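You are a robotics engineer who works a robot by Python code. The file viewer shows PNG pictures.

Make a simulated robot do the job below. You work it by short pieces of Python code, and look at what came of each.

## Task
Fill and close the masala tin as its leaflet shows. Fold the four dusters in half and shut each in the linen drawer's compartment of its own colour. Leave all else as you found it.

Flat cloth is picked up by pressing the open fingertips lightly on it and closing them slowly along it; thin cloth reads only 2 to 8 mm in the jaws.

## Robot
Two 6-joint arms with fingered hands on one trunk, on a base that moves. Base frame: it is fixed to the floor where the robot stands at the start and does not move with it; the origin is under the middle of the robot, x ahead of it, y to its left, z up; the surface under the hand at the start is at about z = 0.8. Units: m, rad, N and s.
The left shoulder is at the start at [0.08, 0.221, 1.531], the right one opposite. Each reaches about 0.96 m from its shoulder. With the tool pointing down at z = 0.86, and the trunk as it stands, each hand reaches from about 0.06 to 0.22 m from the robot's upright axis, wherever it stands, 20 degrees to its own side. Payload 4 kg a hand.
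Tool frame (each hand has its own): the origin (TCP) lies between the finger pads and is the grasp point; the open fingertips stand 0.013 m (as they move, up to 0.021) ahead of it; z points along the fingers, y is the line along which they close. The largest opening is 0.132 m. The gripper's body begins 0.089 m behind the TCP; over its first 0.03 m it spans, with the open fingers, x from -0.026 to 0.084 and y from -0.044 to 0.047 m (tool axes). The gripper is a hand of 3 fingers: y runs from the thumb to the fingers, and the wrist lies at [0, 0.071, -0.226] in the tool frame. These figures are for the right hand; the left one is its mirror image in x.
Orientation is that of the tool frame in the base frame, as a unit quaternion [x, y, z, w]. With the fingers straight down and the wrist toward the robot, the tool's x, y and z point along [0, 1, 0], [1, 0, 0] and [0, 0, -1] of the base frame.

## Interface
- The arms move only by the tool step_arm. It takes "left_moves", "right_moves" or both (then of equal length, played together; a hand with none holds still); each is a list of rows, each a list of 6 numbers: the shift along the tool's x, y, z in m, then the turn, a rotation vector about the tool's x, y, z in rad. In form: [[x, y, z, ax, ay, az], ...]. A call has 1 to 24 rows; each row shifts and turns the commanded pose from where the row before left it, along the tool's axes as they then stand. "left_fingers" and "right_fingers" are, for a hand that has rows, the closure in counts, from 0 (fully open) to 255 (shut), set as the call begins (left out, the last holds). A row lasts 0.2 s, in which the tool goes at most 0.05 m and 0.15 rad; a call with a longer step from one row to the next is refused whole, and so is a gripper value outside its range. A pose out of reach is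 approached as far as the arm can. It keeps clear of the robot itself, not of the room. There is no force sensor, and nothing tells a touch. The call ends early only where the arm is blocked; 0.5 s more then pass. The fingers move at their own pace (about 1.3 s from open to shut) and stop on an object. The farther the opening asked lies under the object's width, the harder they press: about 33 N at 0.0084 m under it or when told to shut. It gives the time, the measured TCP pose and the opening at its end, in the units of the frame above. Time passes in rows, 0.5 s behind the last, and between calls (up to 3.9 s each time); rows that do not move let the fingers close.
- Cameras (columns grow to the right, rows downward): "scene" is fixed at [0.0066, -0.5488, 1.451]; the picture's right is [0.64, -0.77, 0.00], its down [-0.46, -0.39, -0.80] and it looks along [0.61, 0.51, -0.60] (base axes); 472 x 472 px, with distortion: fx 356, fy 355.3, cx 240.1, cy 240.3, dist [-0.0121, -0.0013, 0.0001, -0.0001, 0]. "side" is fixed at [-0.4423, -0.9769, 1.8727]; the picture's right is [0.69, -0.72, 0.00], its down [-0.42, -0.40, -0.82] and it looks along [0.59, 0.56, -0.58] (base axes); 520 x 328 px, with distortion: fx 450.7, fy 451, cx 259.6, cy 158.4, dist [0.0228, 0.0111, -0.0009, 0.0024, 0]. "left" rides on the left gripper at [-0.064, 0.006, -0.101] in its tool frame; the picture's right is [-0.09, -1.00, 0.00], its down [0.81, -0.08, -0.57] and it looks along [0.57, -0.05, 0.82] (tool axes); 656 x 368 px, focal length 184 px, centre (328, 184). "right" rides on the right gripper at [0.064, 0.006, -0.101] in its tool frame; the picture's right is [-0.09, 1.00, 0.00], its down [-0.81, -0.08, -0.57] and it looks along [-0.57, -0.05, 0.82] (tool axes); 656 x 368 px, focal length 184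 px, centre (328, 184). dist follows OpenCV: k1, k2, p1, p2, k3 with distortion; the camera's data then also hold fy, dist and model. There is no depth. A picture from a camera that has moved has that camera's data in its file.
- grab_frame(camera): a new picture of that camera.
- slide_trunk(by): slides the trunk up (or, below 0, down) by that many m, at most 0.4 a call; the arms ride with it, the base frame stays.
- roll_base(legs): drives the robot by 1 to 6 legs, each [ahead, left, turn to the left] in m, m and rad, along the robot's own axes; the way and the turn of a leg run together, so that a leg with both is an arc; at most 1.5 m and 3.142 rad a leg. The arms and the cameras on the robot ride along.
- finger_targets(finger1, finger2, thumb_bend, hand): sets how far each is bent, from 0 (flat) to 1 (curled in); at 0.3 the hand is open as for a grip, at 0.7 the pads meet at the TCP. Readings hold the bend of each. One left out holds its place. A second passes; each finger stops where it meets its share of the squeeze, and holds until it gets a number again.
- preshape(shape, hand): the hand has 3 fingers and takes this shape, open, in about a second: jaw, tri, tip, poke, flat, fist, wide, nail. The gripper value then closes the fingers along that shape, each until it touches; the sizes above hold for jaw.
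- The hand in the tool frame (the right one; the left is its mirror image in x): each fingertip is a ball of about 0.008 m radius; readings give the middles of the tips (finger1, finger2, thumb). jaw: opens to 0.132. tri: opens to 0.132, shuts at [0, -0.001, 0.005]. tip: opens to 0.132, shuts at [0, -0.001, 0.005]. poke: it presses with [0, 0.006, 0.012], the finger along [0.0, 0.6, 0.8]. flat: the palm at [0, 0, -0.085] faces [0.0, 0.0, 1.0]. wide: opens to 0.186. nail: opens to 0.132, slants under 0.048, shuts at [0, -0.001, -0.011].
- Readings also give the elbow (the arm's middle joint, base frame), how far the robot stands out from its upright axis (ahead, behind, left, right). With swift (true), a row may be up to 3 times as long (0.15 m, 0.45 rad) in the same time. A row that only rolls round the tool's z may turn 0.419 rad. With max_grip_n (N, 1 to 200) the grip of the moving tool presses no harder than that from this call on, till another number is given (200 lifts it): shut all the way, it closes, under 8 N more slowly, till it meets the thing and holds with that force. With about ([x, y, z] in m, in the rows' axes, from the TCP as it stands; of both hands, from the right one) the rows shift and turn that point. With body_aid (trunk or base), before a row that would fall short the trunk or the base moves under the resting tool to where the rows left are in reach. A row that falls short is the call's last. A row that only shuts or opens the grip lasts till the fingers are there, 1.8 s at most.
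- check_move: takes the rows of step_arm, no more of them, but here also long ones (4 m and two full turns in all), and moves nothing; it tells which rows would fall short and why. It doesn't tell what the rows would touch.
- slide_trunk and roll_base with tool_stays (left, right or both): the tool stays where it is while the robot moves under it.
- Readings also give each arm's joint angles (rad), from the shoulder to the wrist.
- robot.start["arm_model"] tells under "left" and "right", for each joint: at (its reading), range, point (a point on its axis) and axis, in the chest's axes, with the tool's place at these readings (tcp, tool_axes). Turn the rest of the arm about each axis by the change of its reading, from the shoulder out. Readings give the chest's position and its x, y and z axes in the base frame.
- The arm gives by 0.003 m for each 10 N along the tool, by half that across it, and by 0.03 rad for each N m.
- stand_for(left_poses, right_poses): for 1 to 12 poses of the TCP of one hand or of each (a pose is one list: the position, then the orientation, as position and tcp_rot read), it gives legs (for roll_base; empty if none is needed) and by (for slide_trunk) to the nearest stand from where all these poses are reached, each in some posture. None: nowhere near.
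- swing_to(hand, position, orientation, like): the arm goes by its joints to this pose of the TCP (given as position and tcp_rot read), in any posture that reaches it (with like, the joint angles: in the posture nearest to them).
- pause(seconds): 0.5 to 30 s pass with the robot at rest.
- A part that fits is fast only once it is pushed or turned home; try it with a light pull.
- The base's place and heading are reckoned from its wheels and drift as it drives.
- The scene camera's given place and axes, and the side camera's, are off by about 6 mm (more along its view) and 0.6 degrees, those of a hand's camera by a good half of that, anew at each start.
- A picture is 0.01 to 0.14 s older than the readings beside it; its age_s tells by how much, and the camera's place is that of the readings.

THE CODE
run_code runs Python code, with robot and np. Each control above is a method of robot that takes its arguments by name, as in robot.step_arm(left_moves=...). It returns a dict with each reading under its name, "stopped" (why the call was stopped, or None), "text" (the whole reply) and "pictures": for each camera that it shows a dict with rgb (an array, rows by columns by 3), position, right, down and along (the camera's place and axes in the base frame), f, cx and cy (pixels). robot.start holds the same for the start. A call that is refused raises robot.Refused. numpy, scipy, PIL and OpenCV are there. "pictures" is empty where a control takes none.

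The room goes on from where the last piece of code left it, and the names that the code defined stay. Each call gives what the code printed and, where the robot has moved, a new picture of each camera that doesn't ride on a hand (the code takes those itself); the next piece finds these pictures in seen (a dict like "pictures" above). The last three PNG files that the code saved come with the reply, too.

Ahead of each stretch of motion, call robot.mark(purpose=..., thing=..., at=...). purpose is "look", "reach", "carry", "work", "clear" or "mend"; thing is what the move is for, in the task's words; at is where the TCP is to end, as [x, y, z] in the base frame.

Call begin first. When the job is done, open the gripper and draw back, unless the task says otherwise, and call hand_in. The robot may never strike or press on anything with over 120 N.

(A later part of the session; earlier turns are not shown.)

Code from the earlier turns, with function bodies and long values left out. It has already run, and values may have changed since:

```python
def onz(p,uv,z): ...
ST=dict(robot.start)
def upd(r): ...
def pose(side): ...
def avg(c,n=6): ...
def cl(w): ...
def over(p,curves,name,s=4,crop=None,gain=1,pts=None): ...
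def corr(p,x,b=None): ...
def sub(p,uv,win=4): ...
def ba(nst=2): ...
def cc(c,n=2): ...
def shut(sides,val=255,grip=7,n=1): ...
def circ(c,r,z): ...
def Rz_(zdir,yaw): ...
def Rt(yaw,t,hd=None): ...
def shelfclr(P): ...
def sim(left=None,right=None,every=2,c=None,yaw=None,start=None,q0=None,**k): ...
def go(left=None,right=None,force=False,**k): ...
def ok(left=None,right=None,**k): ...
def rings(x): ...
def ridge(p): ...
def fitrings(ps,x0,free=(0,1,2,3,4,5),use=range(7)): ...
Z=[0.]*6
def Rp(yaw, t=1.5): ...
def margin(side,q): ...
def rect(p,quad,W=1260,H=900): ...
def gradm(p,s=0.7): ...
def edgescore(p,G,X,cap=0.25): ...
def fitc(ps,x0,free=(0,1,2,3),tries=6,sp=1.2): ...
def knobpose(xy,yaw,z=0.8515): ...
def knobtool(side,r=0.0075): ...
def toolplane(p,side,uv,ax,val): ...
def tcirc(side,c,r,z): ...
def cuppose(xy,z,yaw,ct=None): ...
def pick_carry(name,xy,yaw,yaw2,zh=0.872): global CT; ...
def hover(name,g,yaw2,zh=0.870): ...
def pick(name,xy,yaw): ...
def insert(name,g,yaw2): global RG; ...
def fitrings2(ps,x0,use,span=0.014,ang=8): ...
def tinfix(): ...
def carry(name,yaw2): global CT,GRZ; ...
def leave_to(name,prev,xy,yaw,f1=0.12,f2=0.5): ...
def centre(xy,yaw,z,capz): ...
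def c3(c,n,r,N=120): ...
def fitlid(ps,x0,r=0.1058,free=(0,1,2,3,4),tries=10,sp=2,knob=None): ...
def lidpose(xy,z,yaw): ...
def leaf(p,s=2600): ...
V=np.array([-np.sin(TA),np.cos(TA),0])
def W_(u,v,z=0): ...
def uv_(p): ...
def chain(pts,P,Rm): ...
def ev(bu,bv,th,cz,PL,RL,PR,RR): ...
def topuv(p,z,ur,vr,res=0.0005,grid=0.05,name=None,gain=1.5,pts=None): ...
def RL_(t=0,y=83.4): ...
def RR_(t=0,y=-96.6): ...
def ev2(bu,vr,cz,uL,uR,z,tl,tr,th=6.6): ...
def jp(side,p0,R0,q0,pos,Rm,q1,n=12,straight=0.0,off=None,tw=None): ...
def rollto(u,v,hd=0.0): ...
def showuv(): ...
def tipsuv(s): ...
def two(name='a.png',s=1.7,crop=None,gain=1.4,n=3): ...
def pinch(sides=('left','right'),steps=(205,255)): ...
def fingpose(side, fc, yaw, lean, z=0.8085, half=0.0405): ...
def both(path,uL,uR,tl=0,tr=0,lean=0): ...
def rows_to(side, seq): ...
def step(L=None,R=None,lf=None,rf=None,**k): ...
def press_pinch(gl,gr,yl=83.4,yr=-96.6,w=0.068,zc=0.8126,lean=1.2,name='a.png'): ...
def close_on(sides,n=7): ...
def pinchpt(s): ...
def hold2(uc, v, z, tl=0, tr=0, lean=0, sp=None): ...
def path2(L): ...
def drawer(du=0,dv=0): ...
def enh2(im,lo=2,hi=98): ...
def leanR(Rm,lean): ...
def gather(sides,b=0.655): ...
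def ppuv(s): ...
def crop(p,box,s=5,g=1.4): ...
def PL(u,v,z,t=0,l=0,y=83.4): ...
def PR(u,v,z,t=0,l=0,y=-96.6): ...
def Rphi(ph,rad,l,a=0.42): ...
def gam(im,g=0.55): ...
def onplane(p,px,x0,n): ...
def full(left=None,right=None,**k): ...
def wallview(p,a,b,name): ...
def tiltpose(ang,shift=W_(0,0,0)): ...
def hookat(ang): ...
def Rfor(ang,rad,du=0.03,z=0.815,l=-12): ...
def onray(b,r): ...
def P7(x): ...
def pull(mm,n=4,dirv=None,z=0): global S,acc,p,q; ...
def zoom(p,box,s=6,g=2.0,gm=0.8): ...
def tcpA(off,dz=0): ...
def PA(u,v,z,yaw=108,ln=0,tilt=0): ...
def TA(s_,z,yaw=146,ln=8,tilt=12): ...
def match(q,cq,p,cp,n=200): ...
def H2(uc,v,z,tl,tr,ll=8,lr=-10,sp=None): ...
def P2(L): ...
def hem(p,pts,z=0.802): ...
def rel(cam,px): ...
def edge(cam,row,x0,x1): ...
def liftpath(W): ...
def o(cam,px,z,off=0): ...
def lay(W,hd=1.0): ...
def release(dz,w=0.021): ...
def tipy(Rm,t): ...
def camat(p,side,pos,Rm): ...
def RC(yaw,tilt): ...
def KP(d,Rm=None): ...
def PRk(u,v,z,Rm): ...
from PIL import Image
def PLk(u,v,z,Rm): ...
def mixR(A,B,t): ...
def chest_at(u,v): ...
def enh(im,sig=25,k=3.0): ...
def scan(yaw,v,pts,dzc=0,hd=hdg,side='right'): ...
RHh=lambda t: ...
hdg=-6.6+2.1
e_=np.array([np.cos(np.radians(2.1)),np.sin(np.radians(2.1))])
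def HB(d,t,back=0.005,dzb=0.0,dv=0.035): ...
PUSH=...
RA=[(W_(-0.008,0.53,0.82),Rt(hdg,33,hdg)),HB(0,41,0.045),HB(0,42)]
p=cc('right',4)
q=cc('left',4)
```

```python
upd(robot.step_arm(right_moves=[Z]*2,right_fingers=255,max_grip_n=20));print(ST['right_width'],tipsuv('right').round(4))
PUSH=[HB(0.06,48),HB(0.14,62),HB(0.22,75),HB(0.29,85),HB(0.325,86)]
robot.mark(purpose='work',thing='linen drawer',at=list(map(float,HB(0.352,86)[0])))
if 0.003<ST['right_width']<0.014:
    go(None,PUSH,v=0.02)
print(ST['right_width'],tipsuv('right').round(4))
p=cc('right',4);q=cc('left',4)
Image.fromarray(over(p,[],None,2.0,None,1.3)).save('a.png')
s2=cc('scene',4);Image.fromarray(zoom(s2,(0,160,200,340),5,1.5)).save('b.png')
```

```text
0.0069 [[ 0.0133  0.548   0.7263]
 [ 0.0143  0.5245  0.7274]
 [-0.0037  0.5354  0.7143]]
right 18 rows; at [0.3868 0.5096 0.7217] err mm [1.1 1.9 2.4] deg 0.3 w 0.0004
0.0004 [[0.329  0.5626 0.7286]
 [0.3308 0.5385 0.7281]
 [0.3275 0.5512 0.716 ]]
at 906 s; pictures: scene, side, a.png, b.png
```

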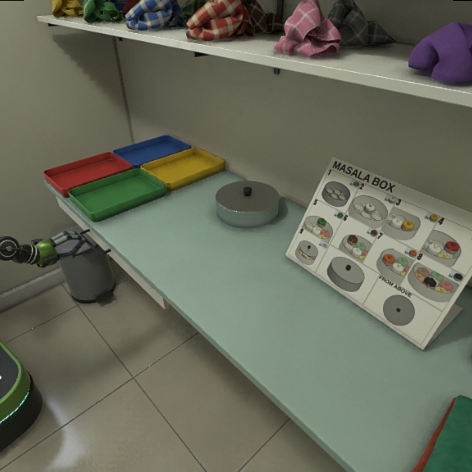

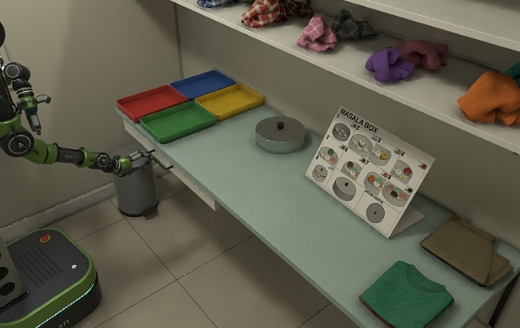

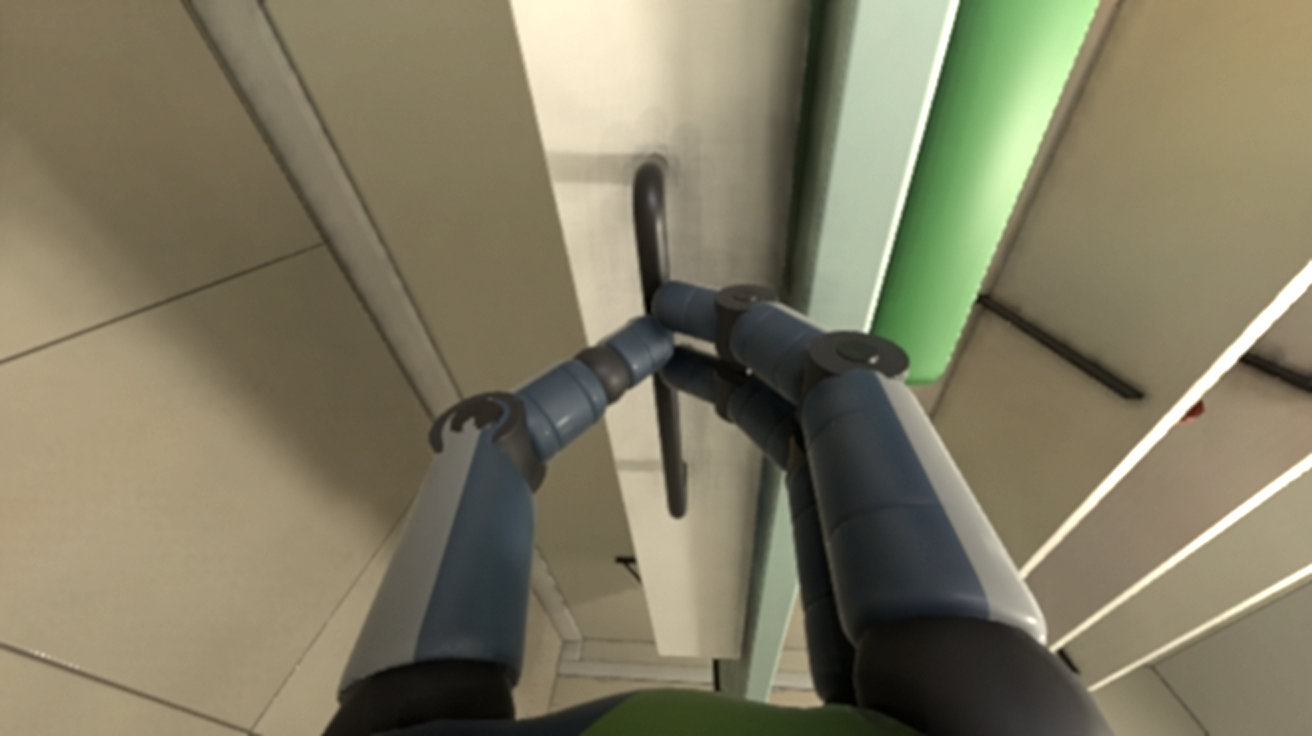

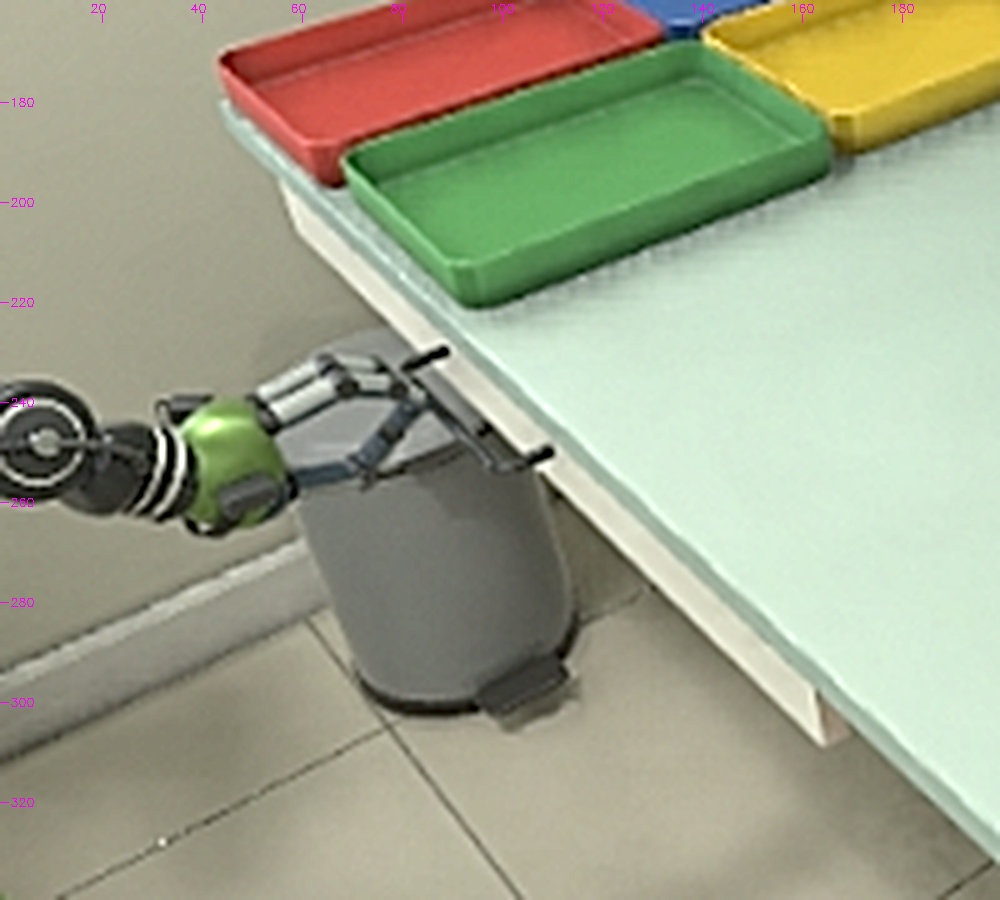

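```python
S0=robot.start['pictures'];print(S0.keys())
s_now=avg('scene',6);d_now=avg('side',6)
Image.fromarray(np.vstack([zoom(S0['scene'],(40,185,190,320),6,1.5),zoom(s_now,(40,185,190,320),6,1.5)])).save('a.png')
Image.fromarray(np.vstack([zoom(S0['side'],(110,115,240,220),7,1.5),zoom(d_now,(110,115,240,220),7,1.5)])).save('b.png')
# bar from the right camera: corner at the left post (known v) and right post
def ray(pic,px):
    a=onz(pic,px,pic['position'][2]-0.1);d=a-pic['position'];return pic['position'],d/np.linalg.norm(d)
def onv(pic,px,v):
    o=np.array(pic['position']);d=np.array(pic['along'])+(px[0]-pic['cx'])/pic['f']*np.array(pic['right'])+(px[1]-pic['cy'])/pic['f']*np.array(pic['down'])
    t=(v-o@V)/(d@V);return uv_(o+t*d)
print('left post base',onv(p,(326,82),0.596),'bar right end',onv(p,(339,254),0.438),'bar left',onv(p,(324,100),0.585))
print(uv_(p['position']))
```

```text
dict_keys(['scene', 'right', 'left', 'side'])
left post base [0.3827 0.596  0.7178] bar right end [0.3473 0.438  0.7202] bar left [0.3729 0.585  0.7161]
[0.2241 0.6061 0.7311]
at 906 s; pictures: a.png, b.png
```

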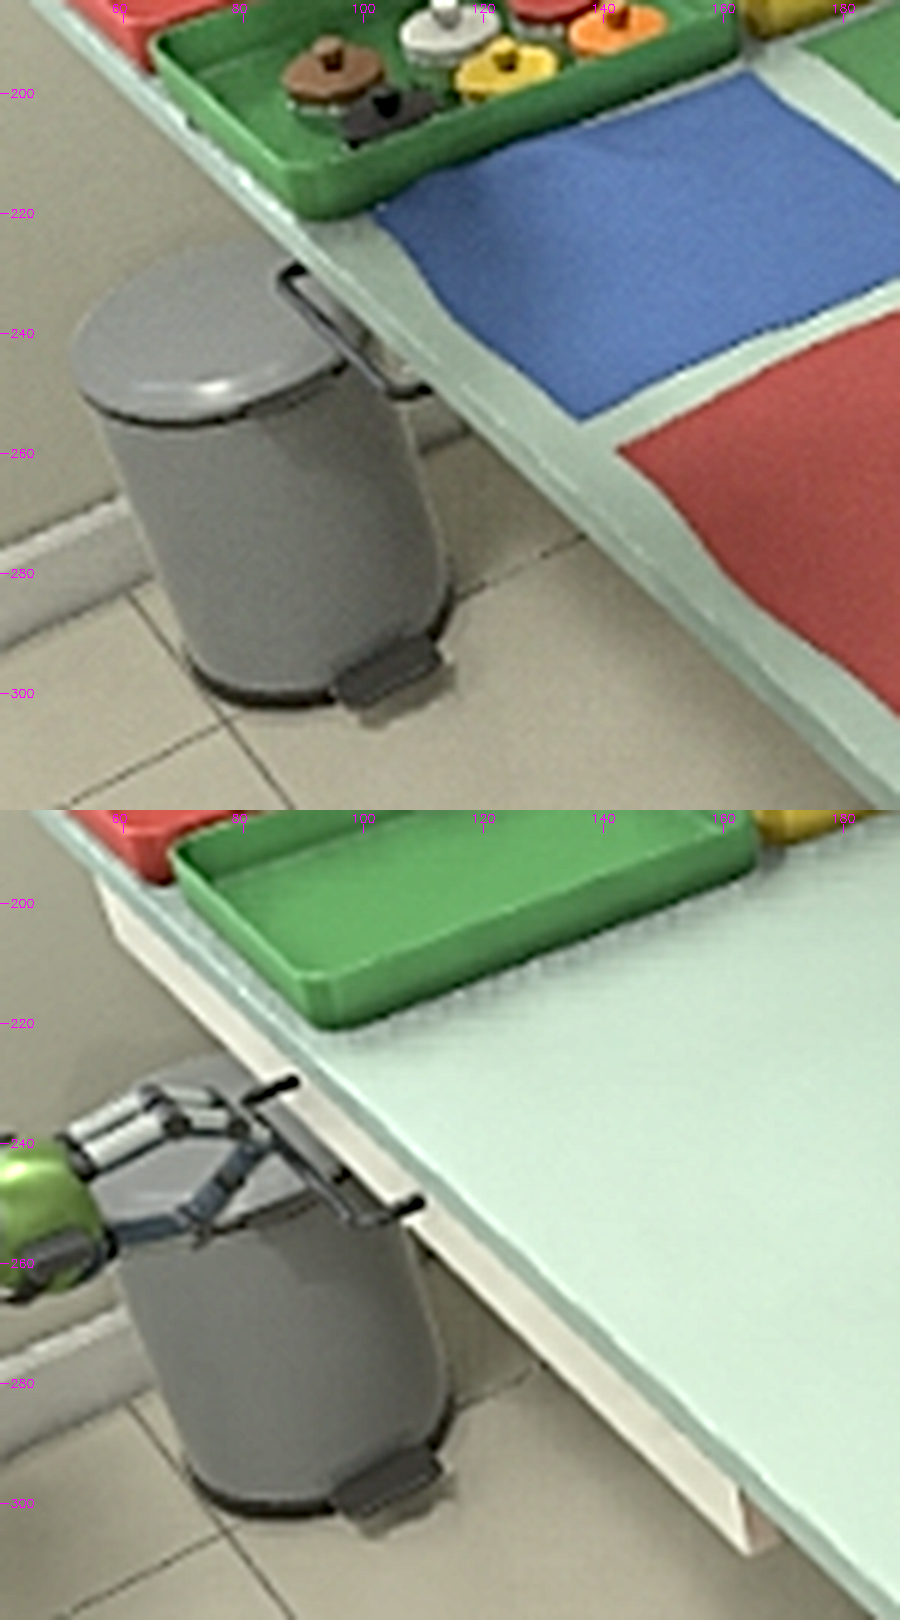

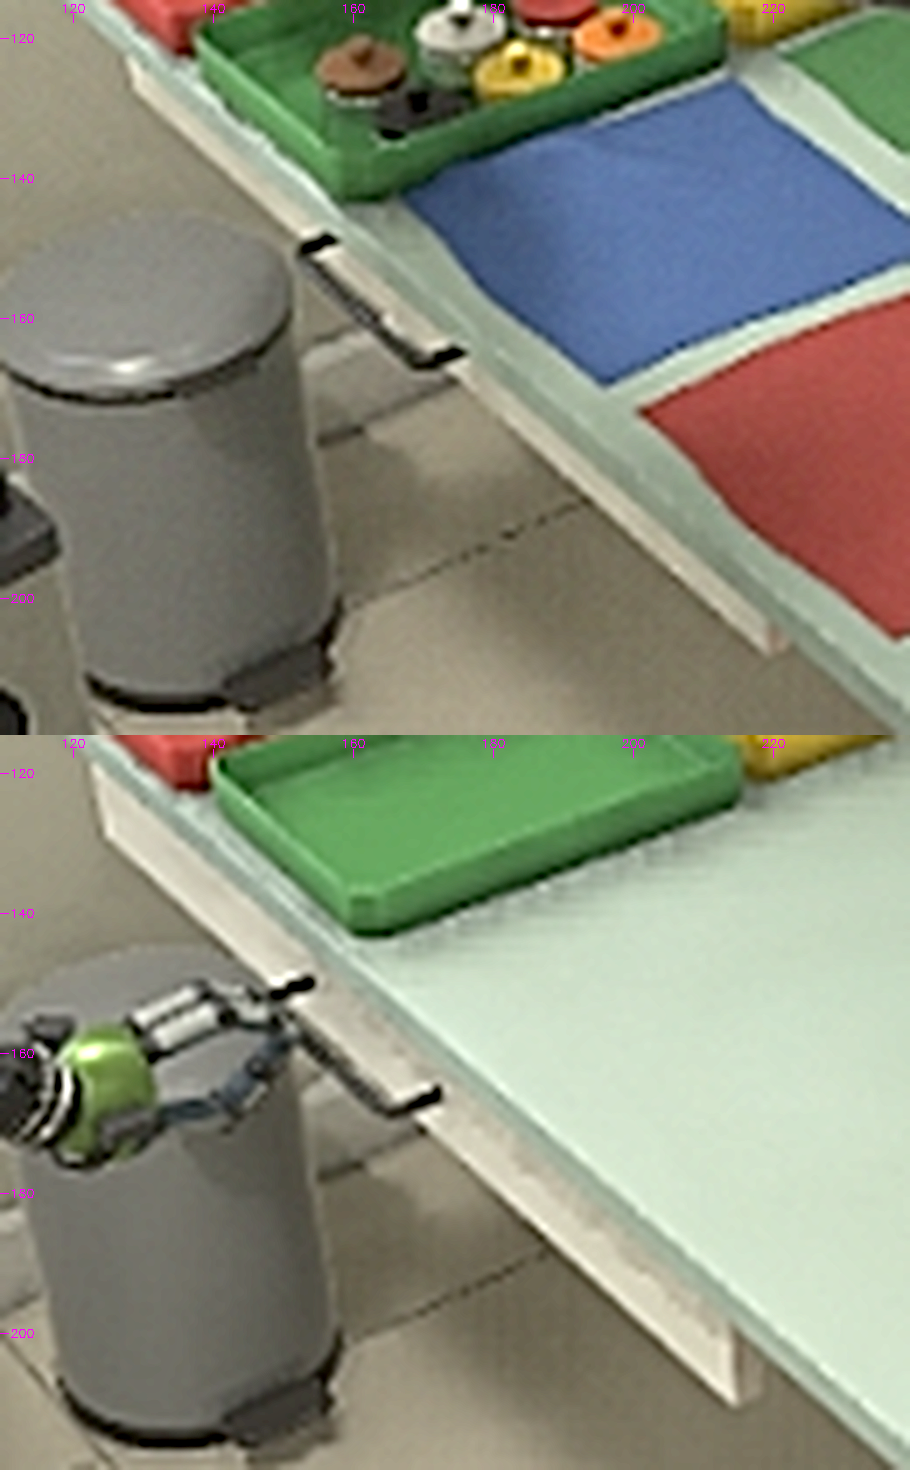

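```python
p0=pose('right')[0].copy()
d=W_(e_[0],e_[1],0)
rows=[d*0.007+[0,0,-0.001],d*0.008+[0,0,-0.001],d*0.006+[0,0,-0.0005],d*0.003,d*0.002]
step(None,rows)
print('moved',uv_(pose('right')[0]-p0),tipsuv('right').round(4),ST['right_width'])
s_now=avg('scene',6);d_now=avg('side',6)
Image.fromarray(np.hstack([zoom(S0['scene'],(70,215,130,265),12,1.5),zoom(s_now,(70,215,130,265),12,1.5)])).save('a.png')
Image.fromarray(np.vstack([zoom(S0['side'],(120,140,240,220),9,1.5),zoom(d_now,(120,140,240,220),9,1.5)])).save('b.png')
p=cc('right',4);Image.fromarray(over(p,[],None,2.0,None,1.3)).save('c.png')
```

```text
moved [ 0.0218  0.0008 -0.0032] [[0.3516 0.5638 0.7265]
 [0.3523 0.5394 0.7267]
 [0.3487 0.5514 0.7137]] 0.0005
at 907 s; pictures: scene, side, a.png, b.png, c.png
```

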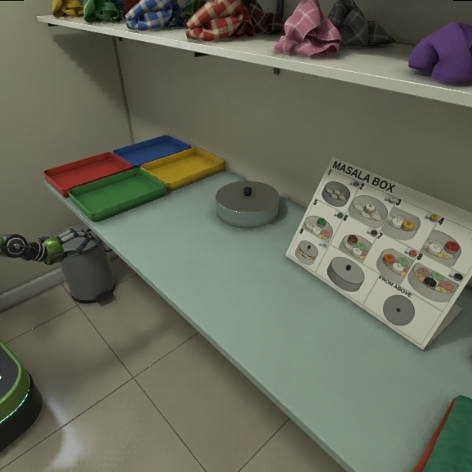

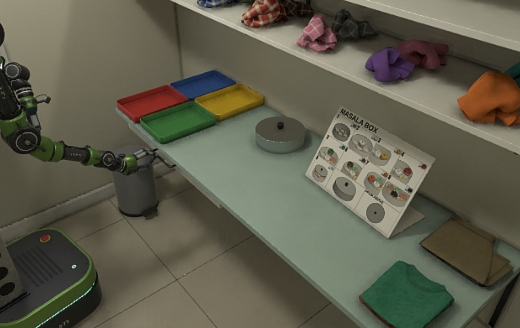

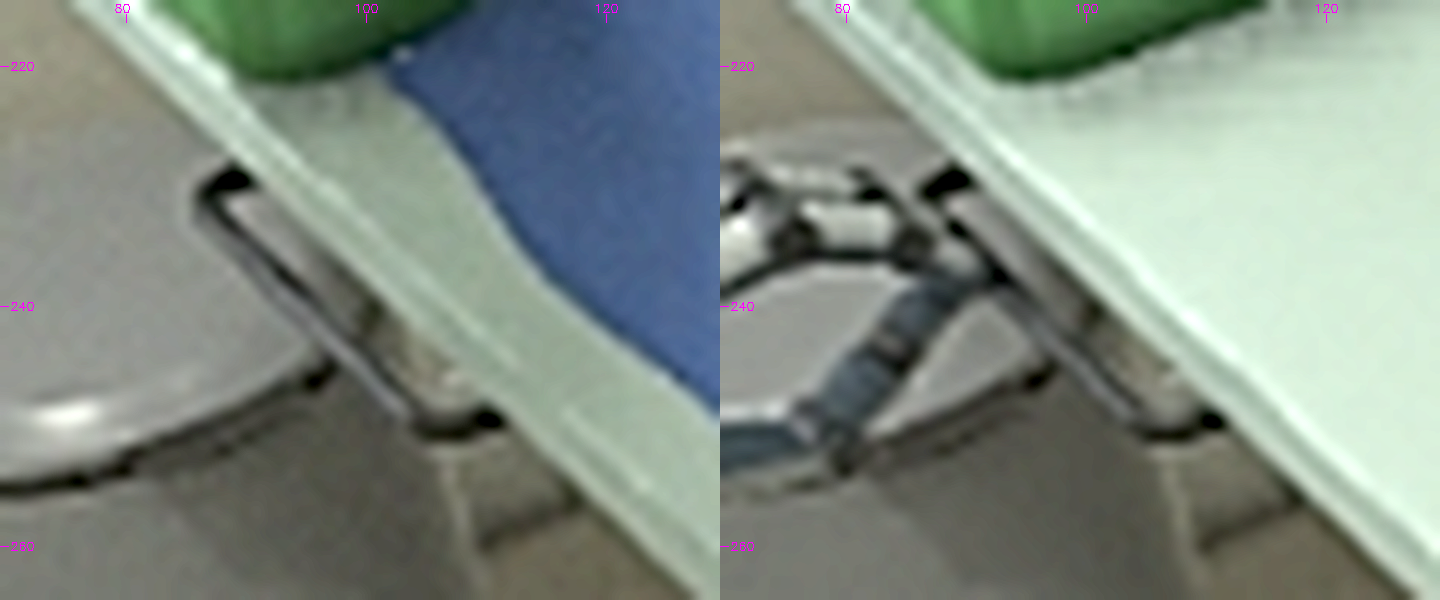

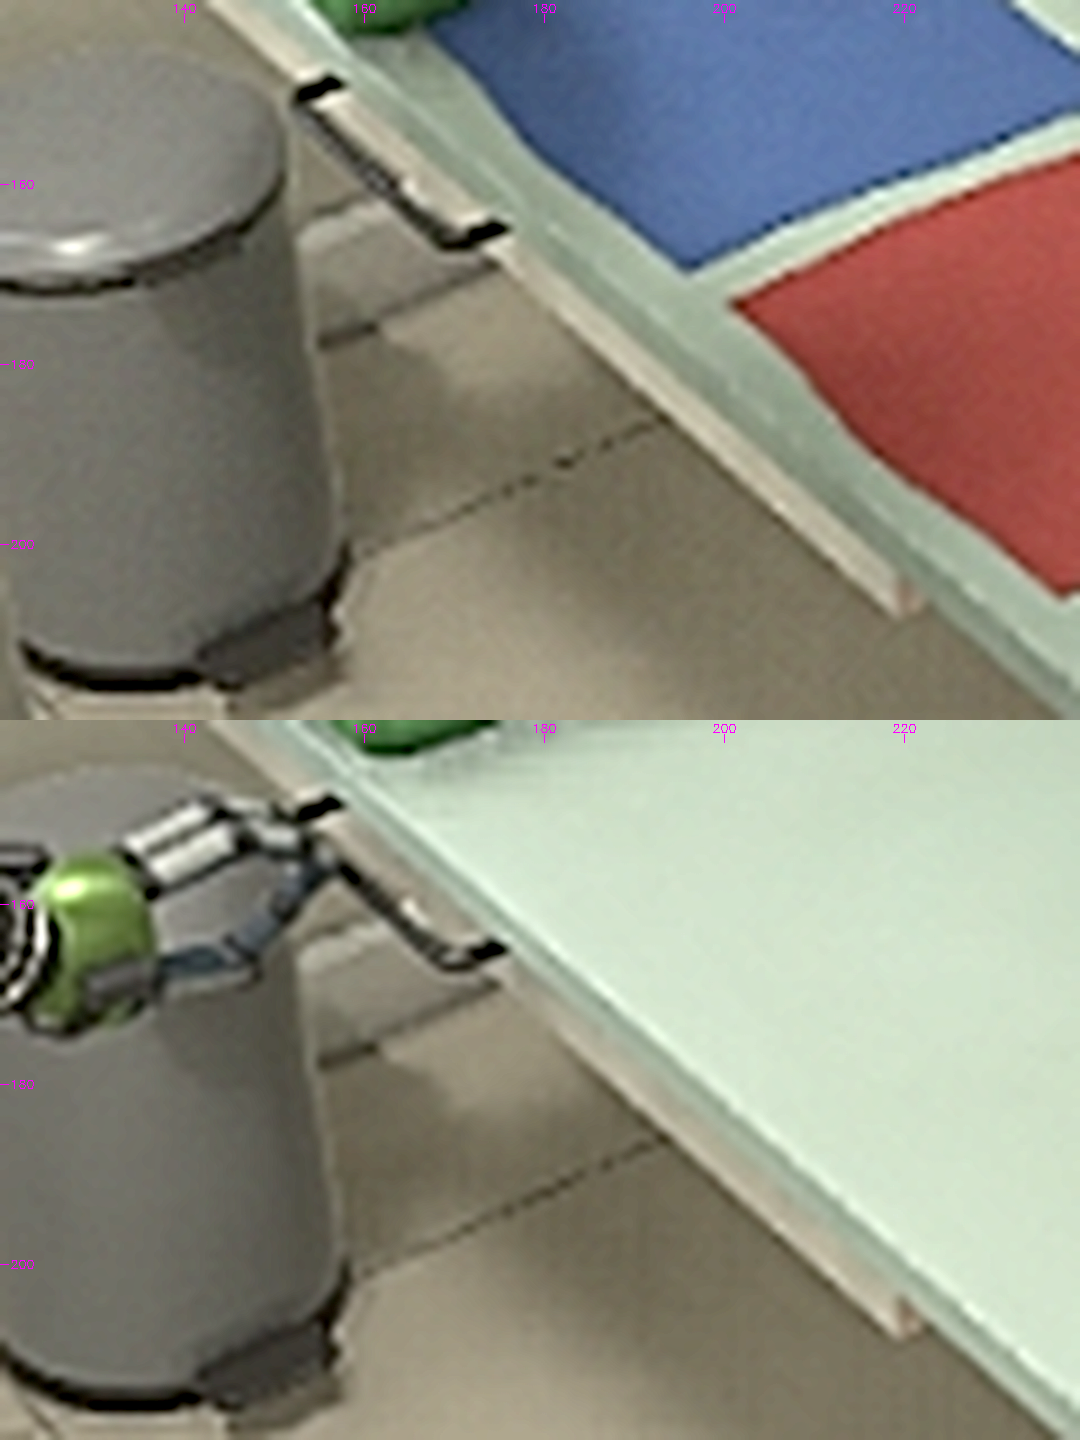

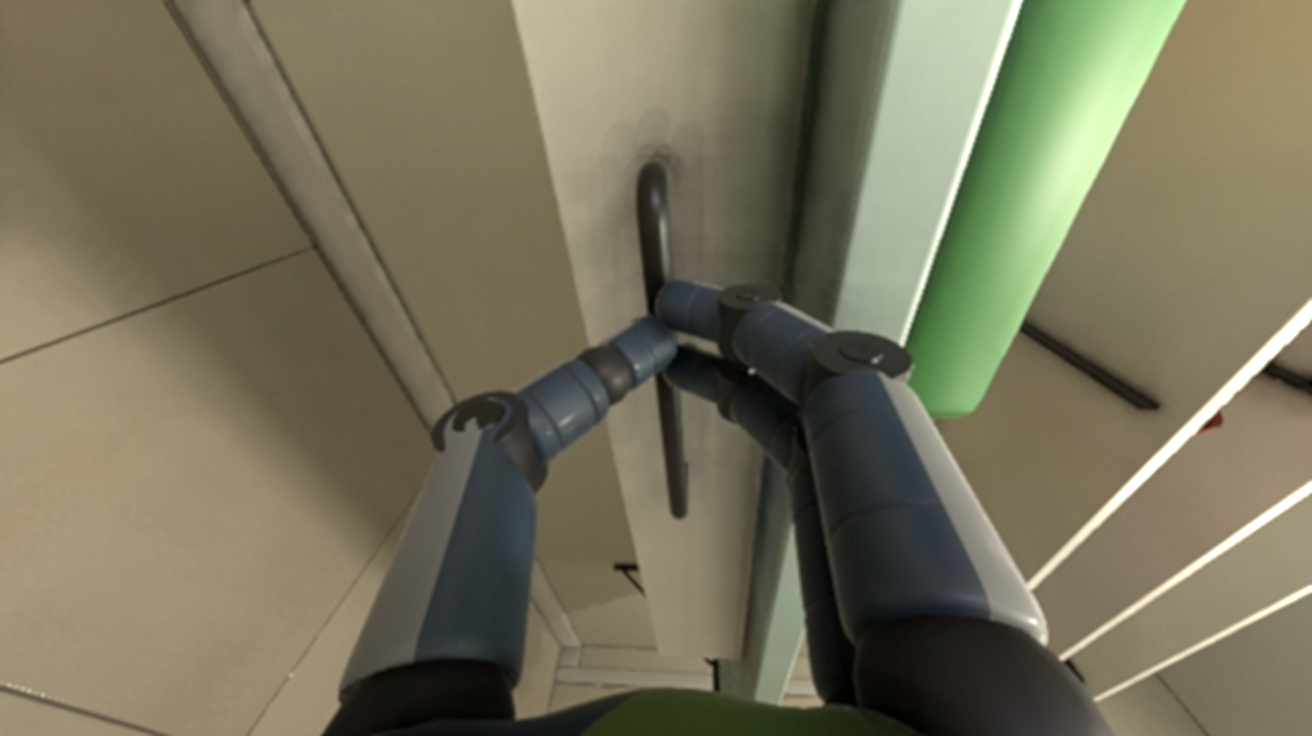

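```python
robot.mark(purpose='clear',thing='linen drawer',at=list(map(float,W_(0.16,0.53,0.80))))
step(None,[-d*0.012,-d*0.022,-d*0.022])
go([(pose('left')[0]+[0,0,0.005],pose('left')[1])],[(W_(0.22,0.54,0.75),Rt(hdg,70,hdg)),(W_(0.16,0.53,0.80),Rt(hdg,52,hdg))],lf=0,rf=0,v=0.03)
print(ST['left_width'],ST['right_width'],ST['time'])
s_now=avg('scene',8);d_now=avg('side',8)
Image.fromarray(np.hstack([zoom(S0['scene'],(0,0,472,472),2,1.3),zoom(s_now,(0,0,472,472),2,1.3)])).save('a.png')
Image.fromarray(np.vstack([zoom(S0['side'],(0,0,520,328),2,1.3),zoom(d_now,(0,0,520,328),2,1.3)])).save('b.png')
Image.fromarray(np.hstack([zoom(S0['scene'],(70,215,130,265),12,1.5),zoom(s_now,(70,215,130,265),12,1.5)])).save('c.png')
```

```text
left 7 rows; at [0.0507 0.7879 0.8895] err mm [0.1 1.  0.4] deg 0.1 w 0.1308
right 7 rows; at [0.2191 0.5101 0.7995] err mm [-0.8  2.  -0.5] deg 0.2 w 0.1319
0.1308 0.1319 910.9
at 911 s; pictures: scene, side, a.png, b.png, c.png
```

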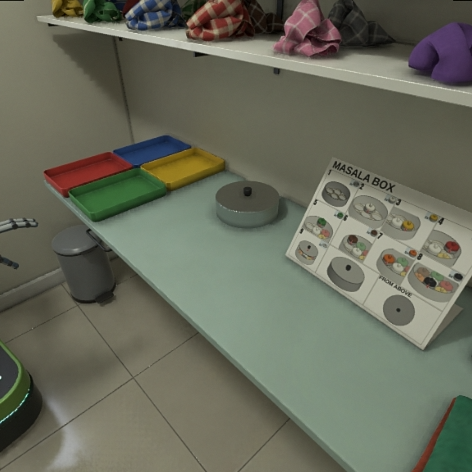

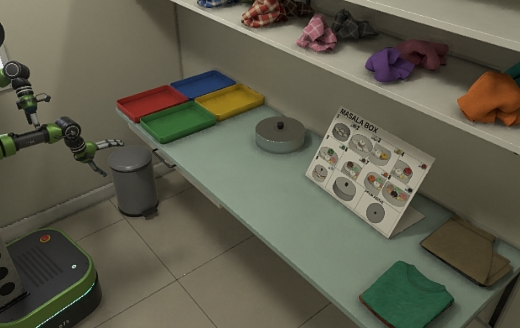

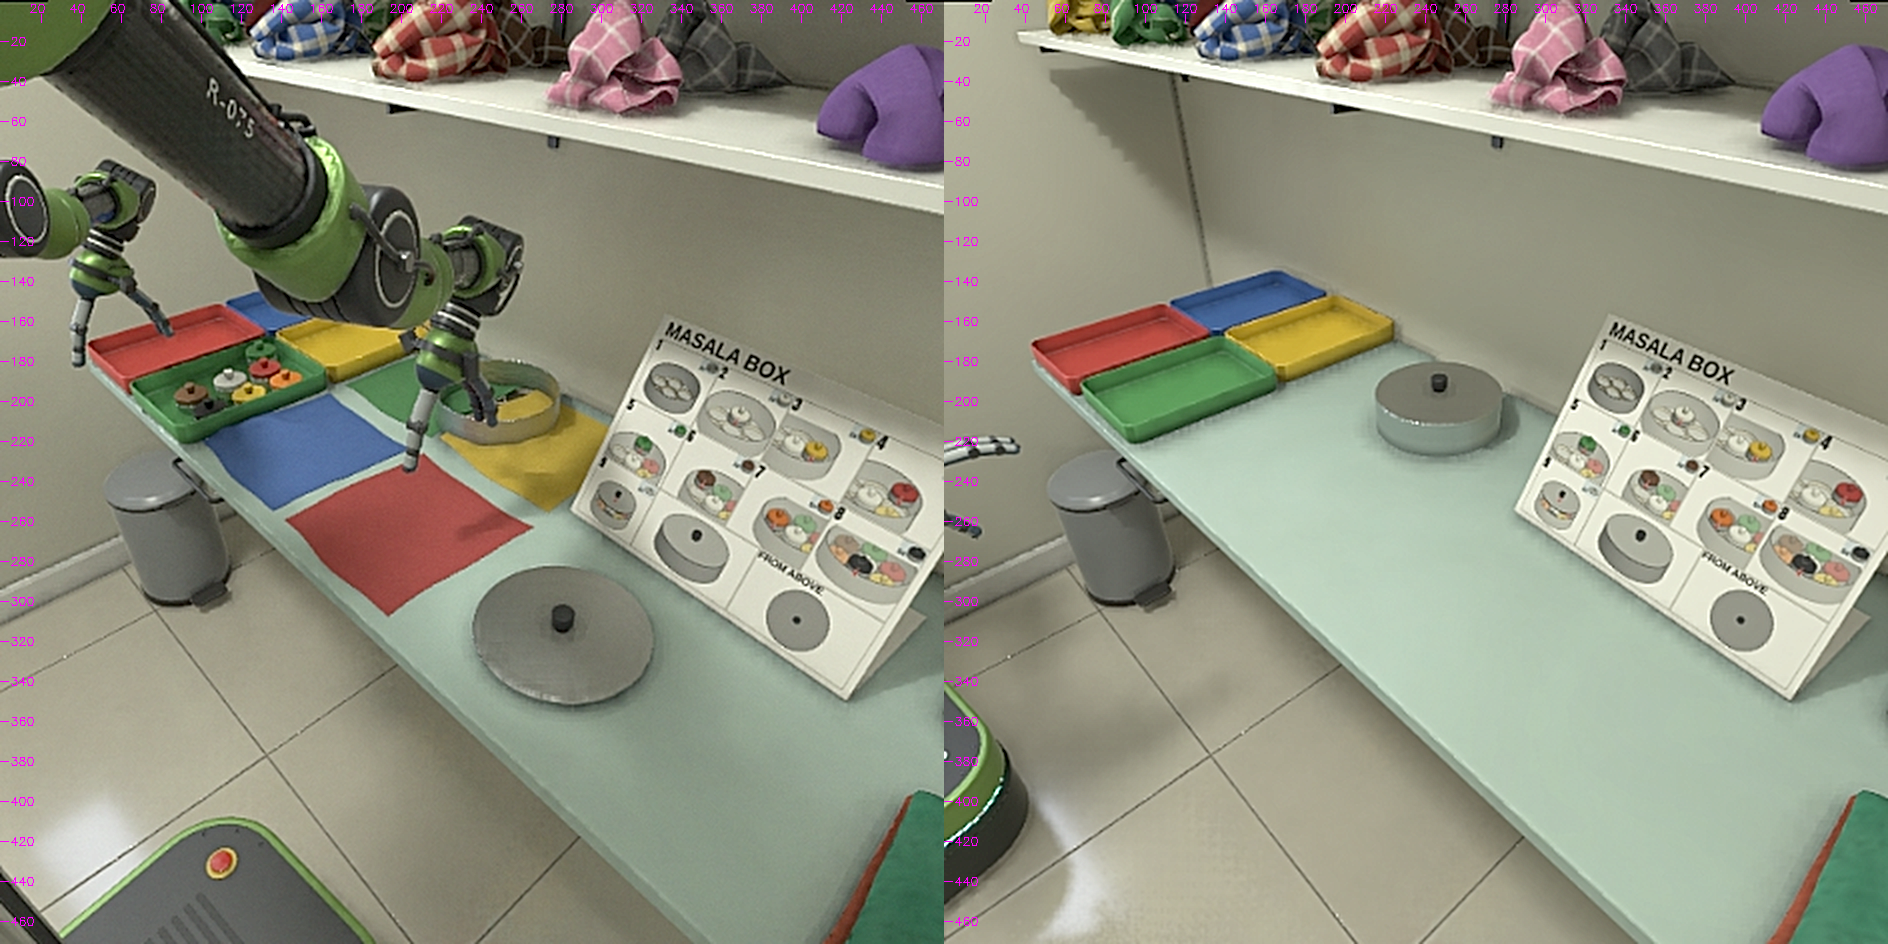

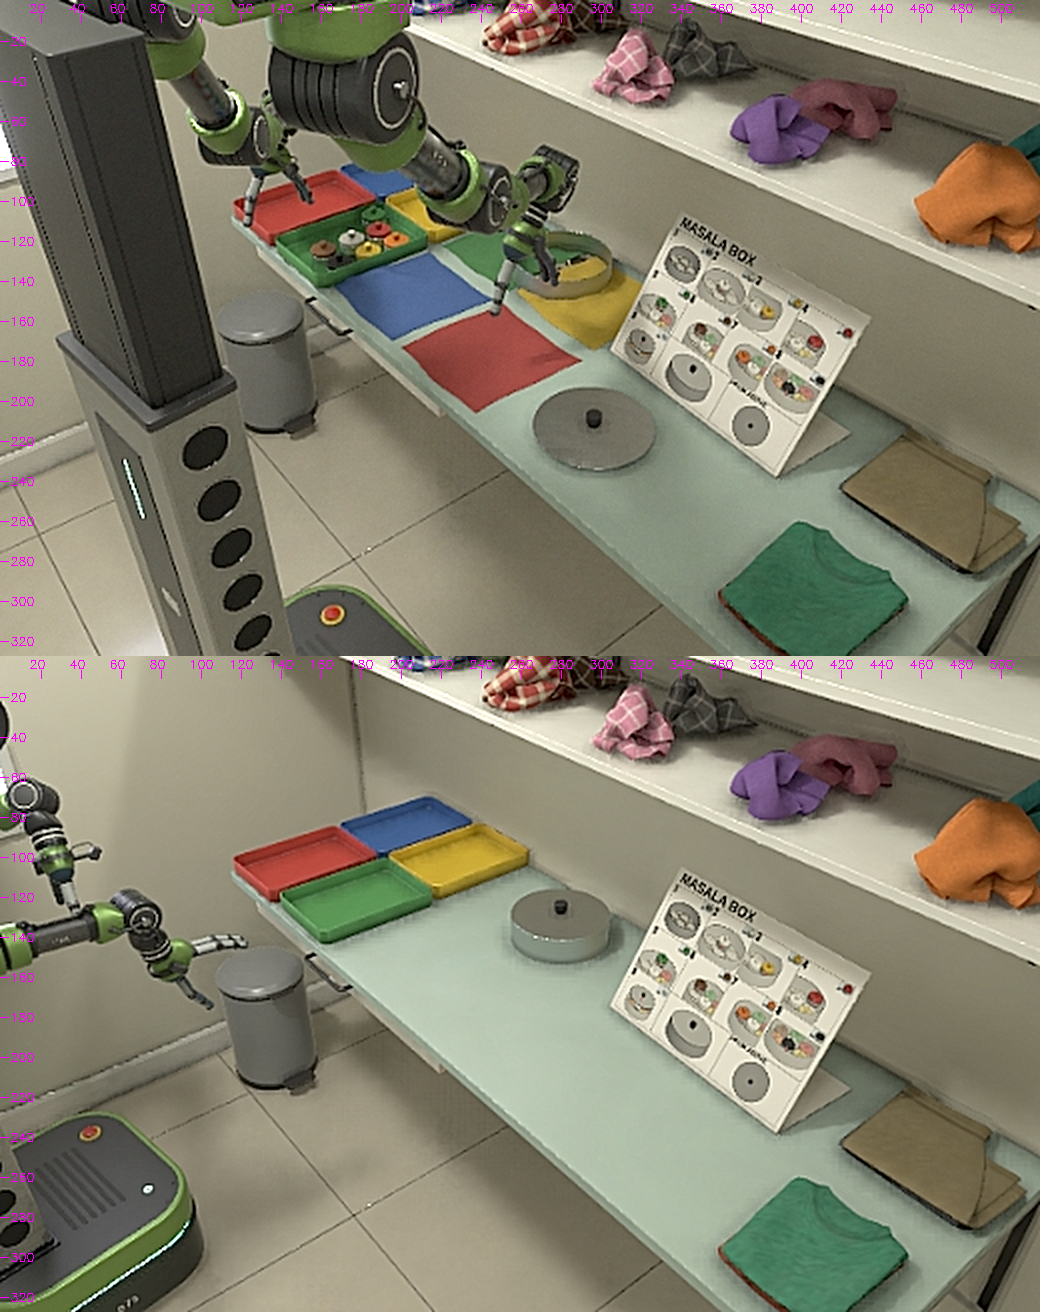

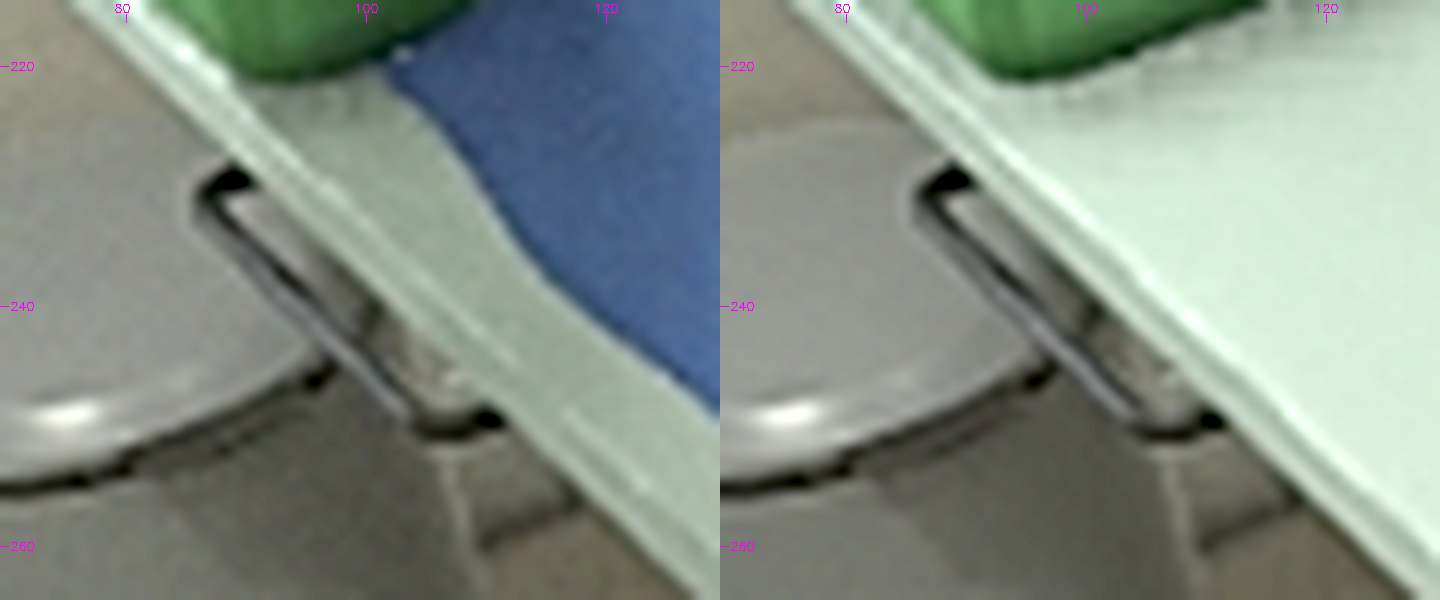

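```python
Image.fromarray(np.hstack([zoom(s_now,(205,168,295,238),9,1.4),zoom(d_now,(238,102,328,172),9,1.4)])).save('a.png')
```

```text
at 911 s; pictures: a.png
```

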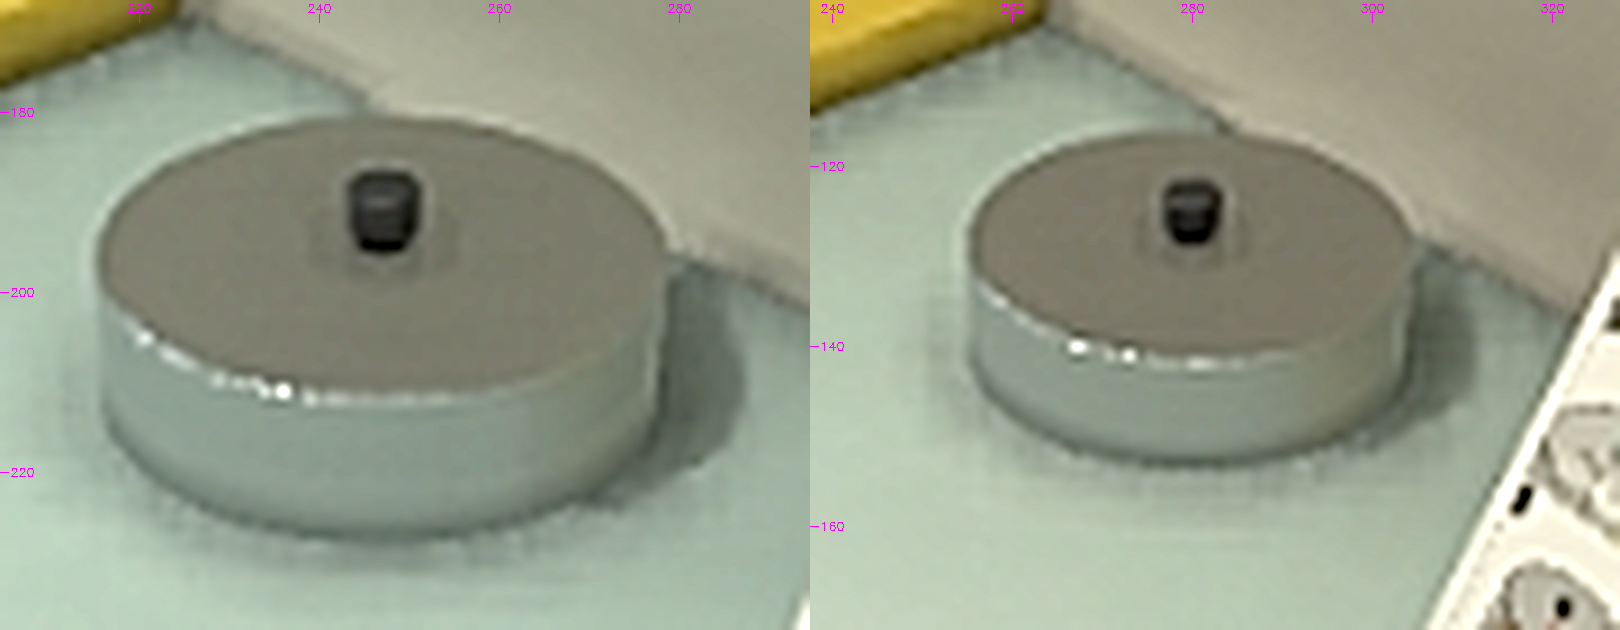

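Request:
hand_in()

```text
Handed in.
```

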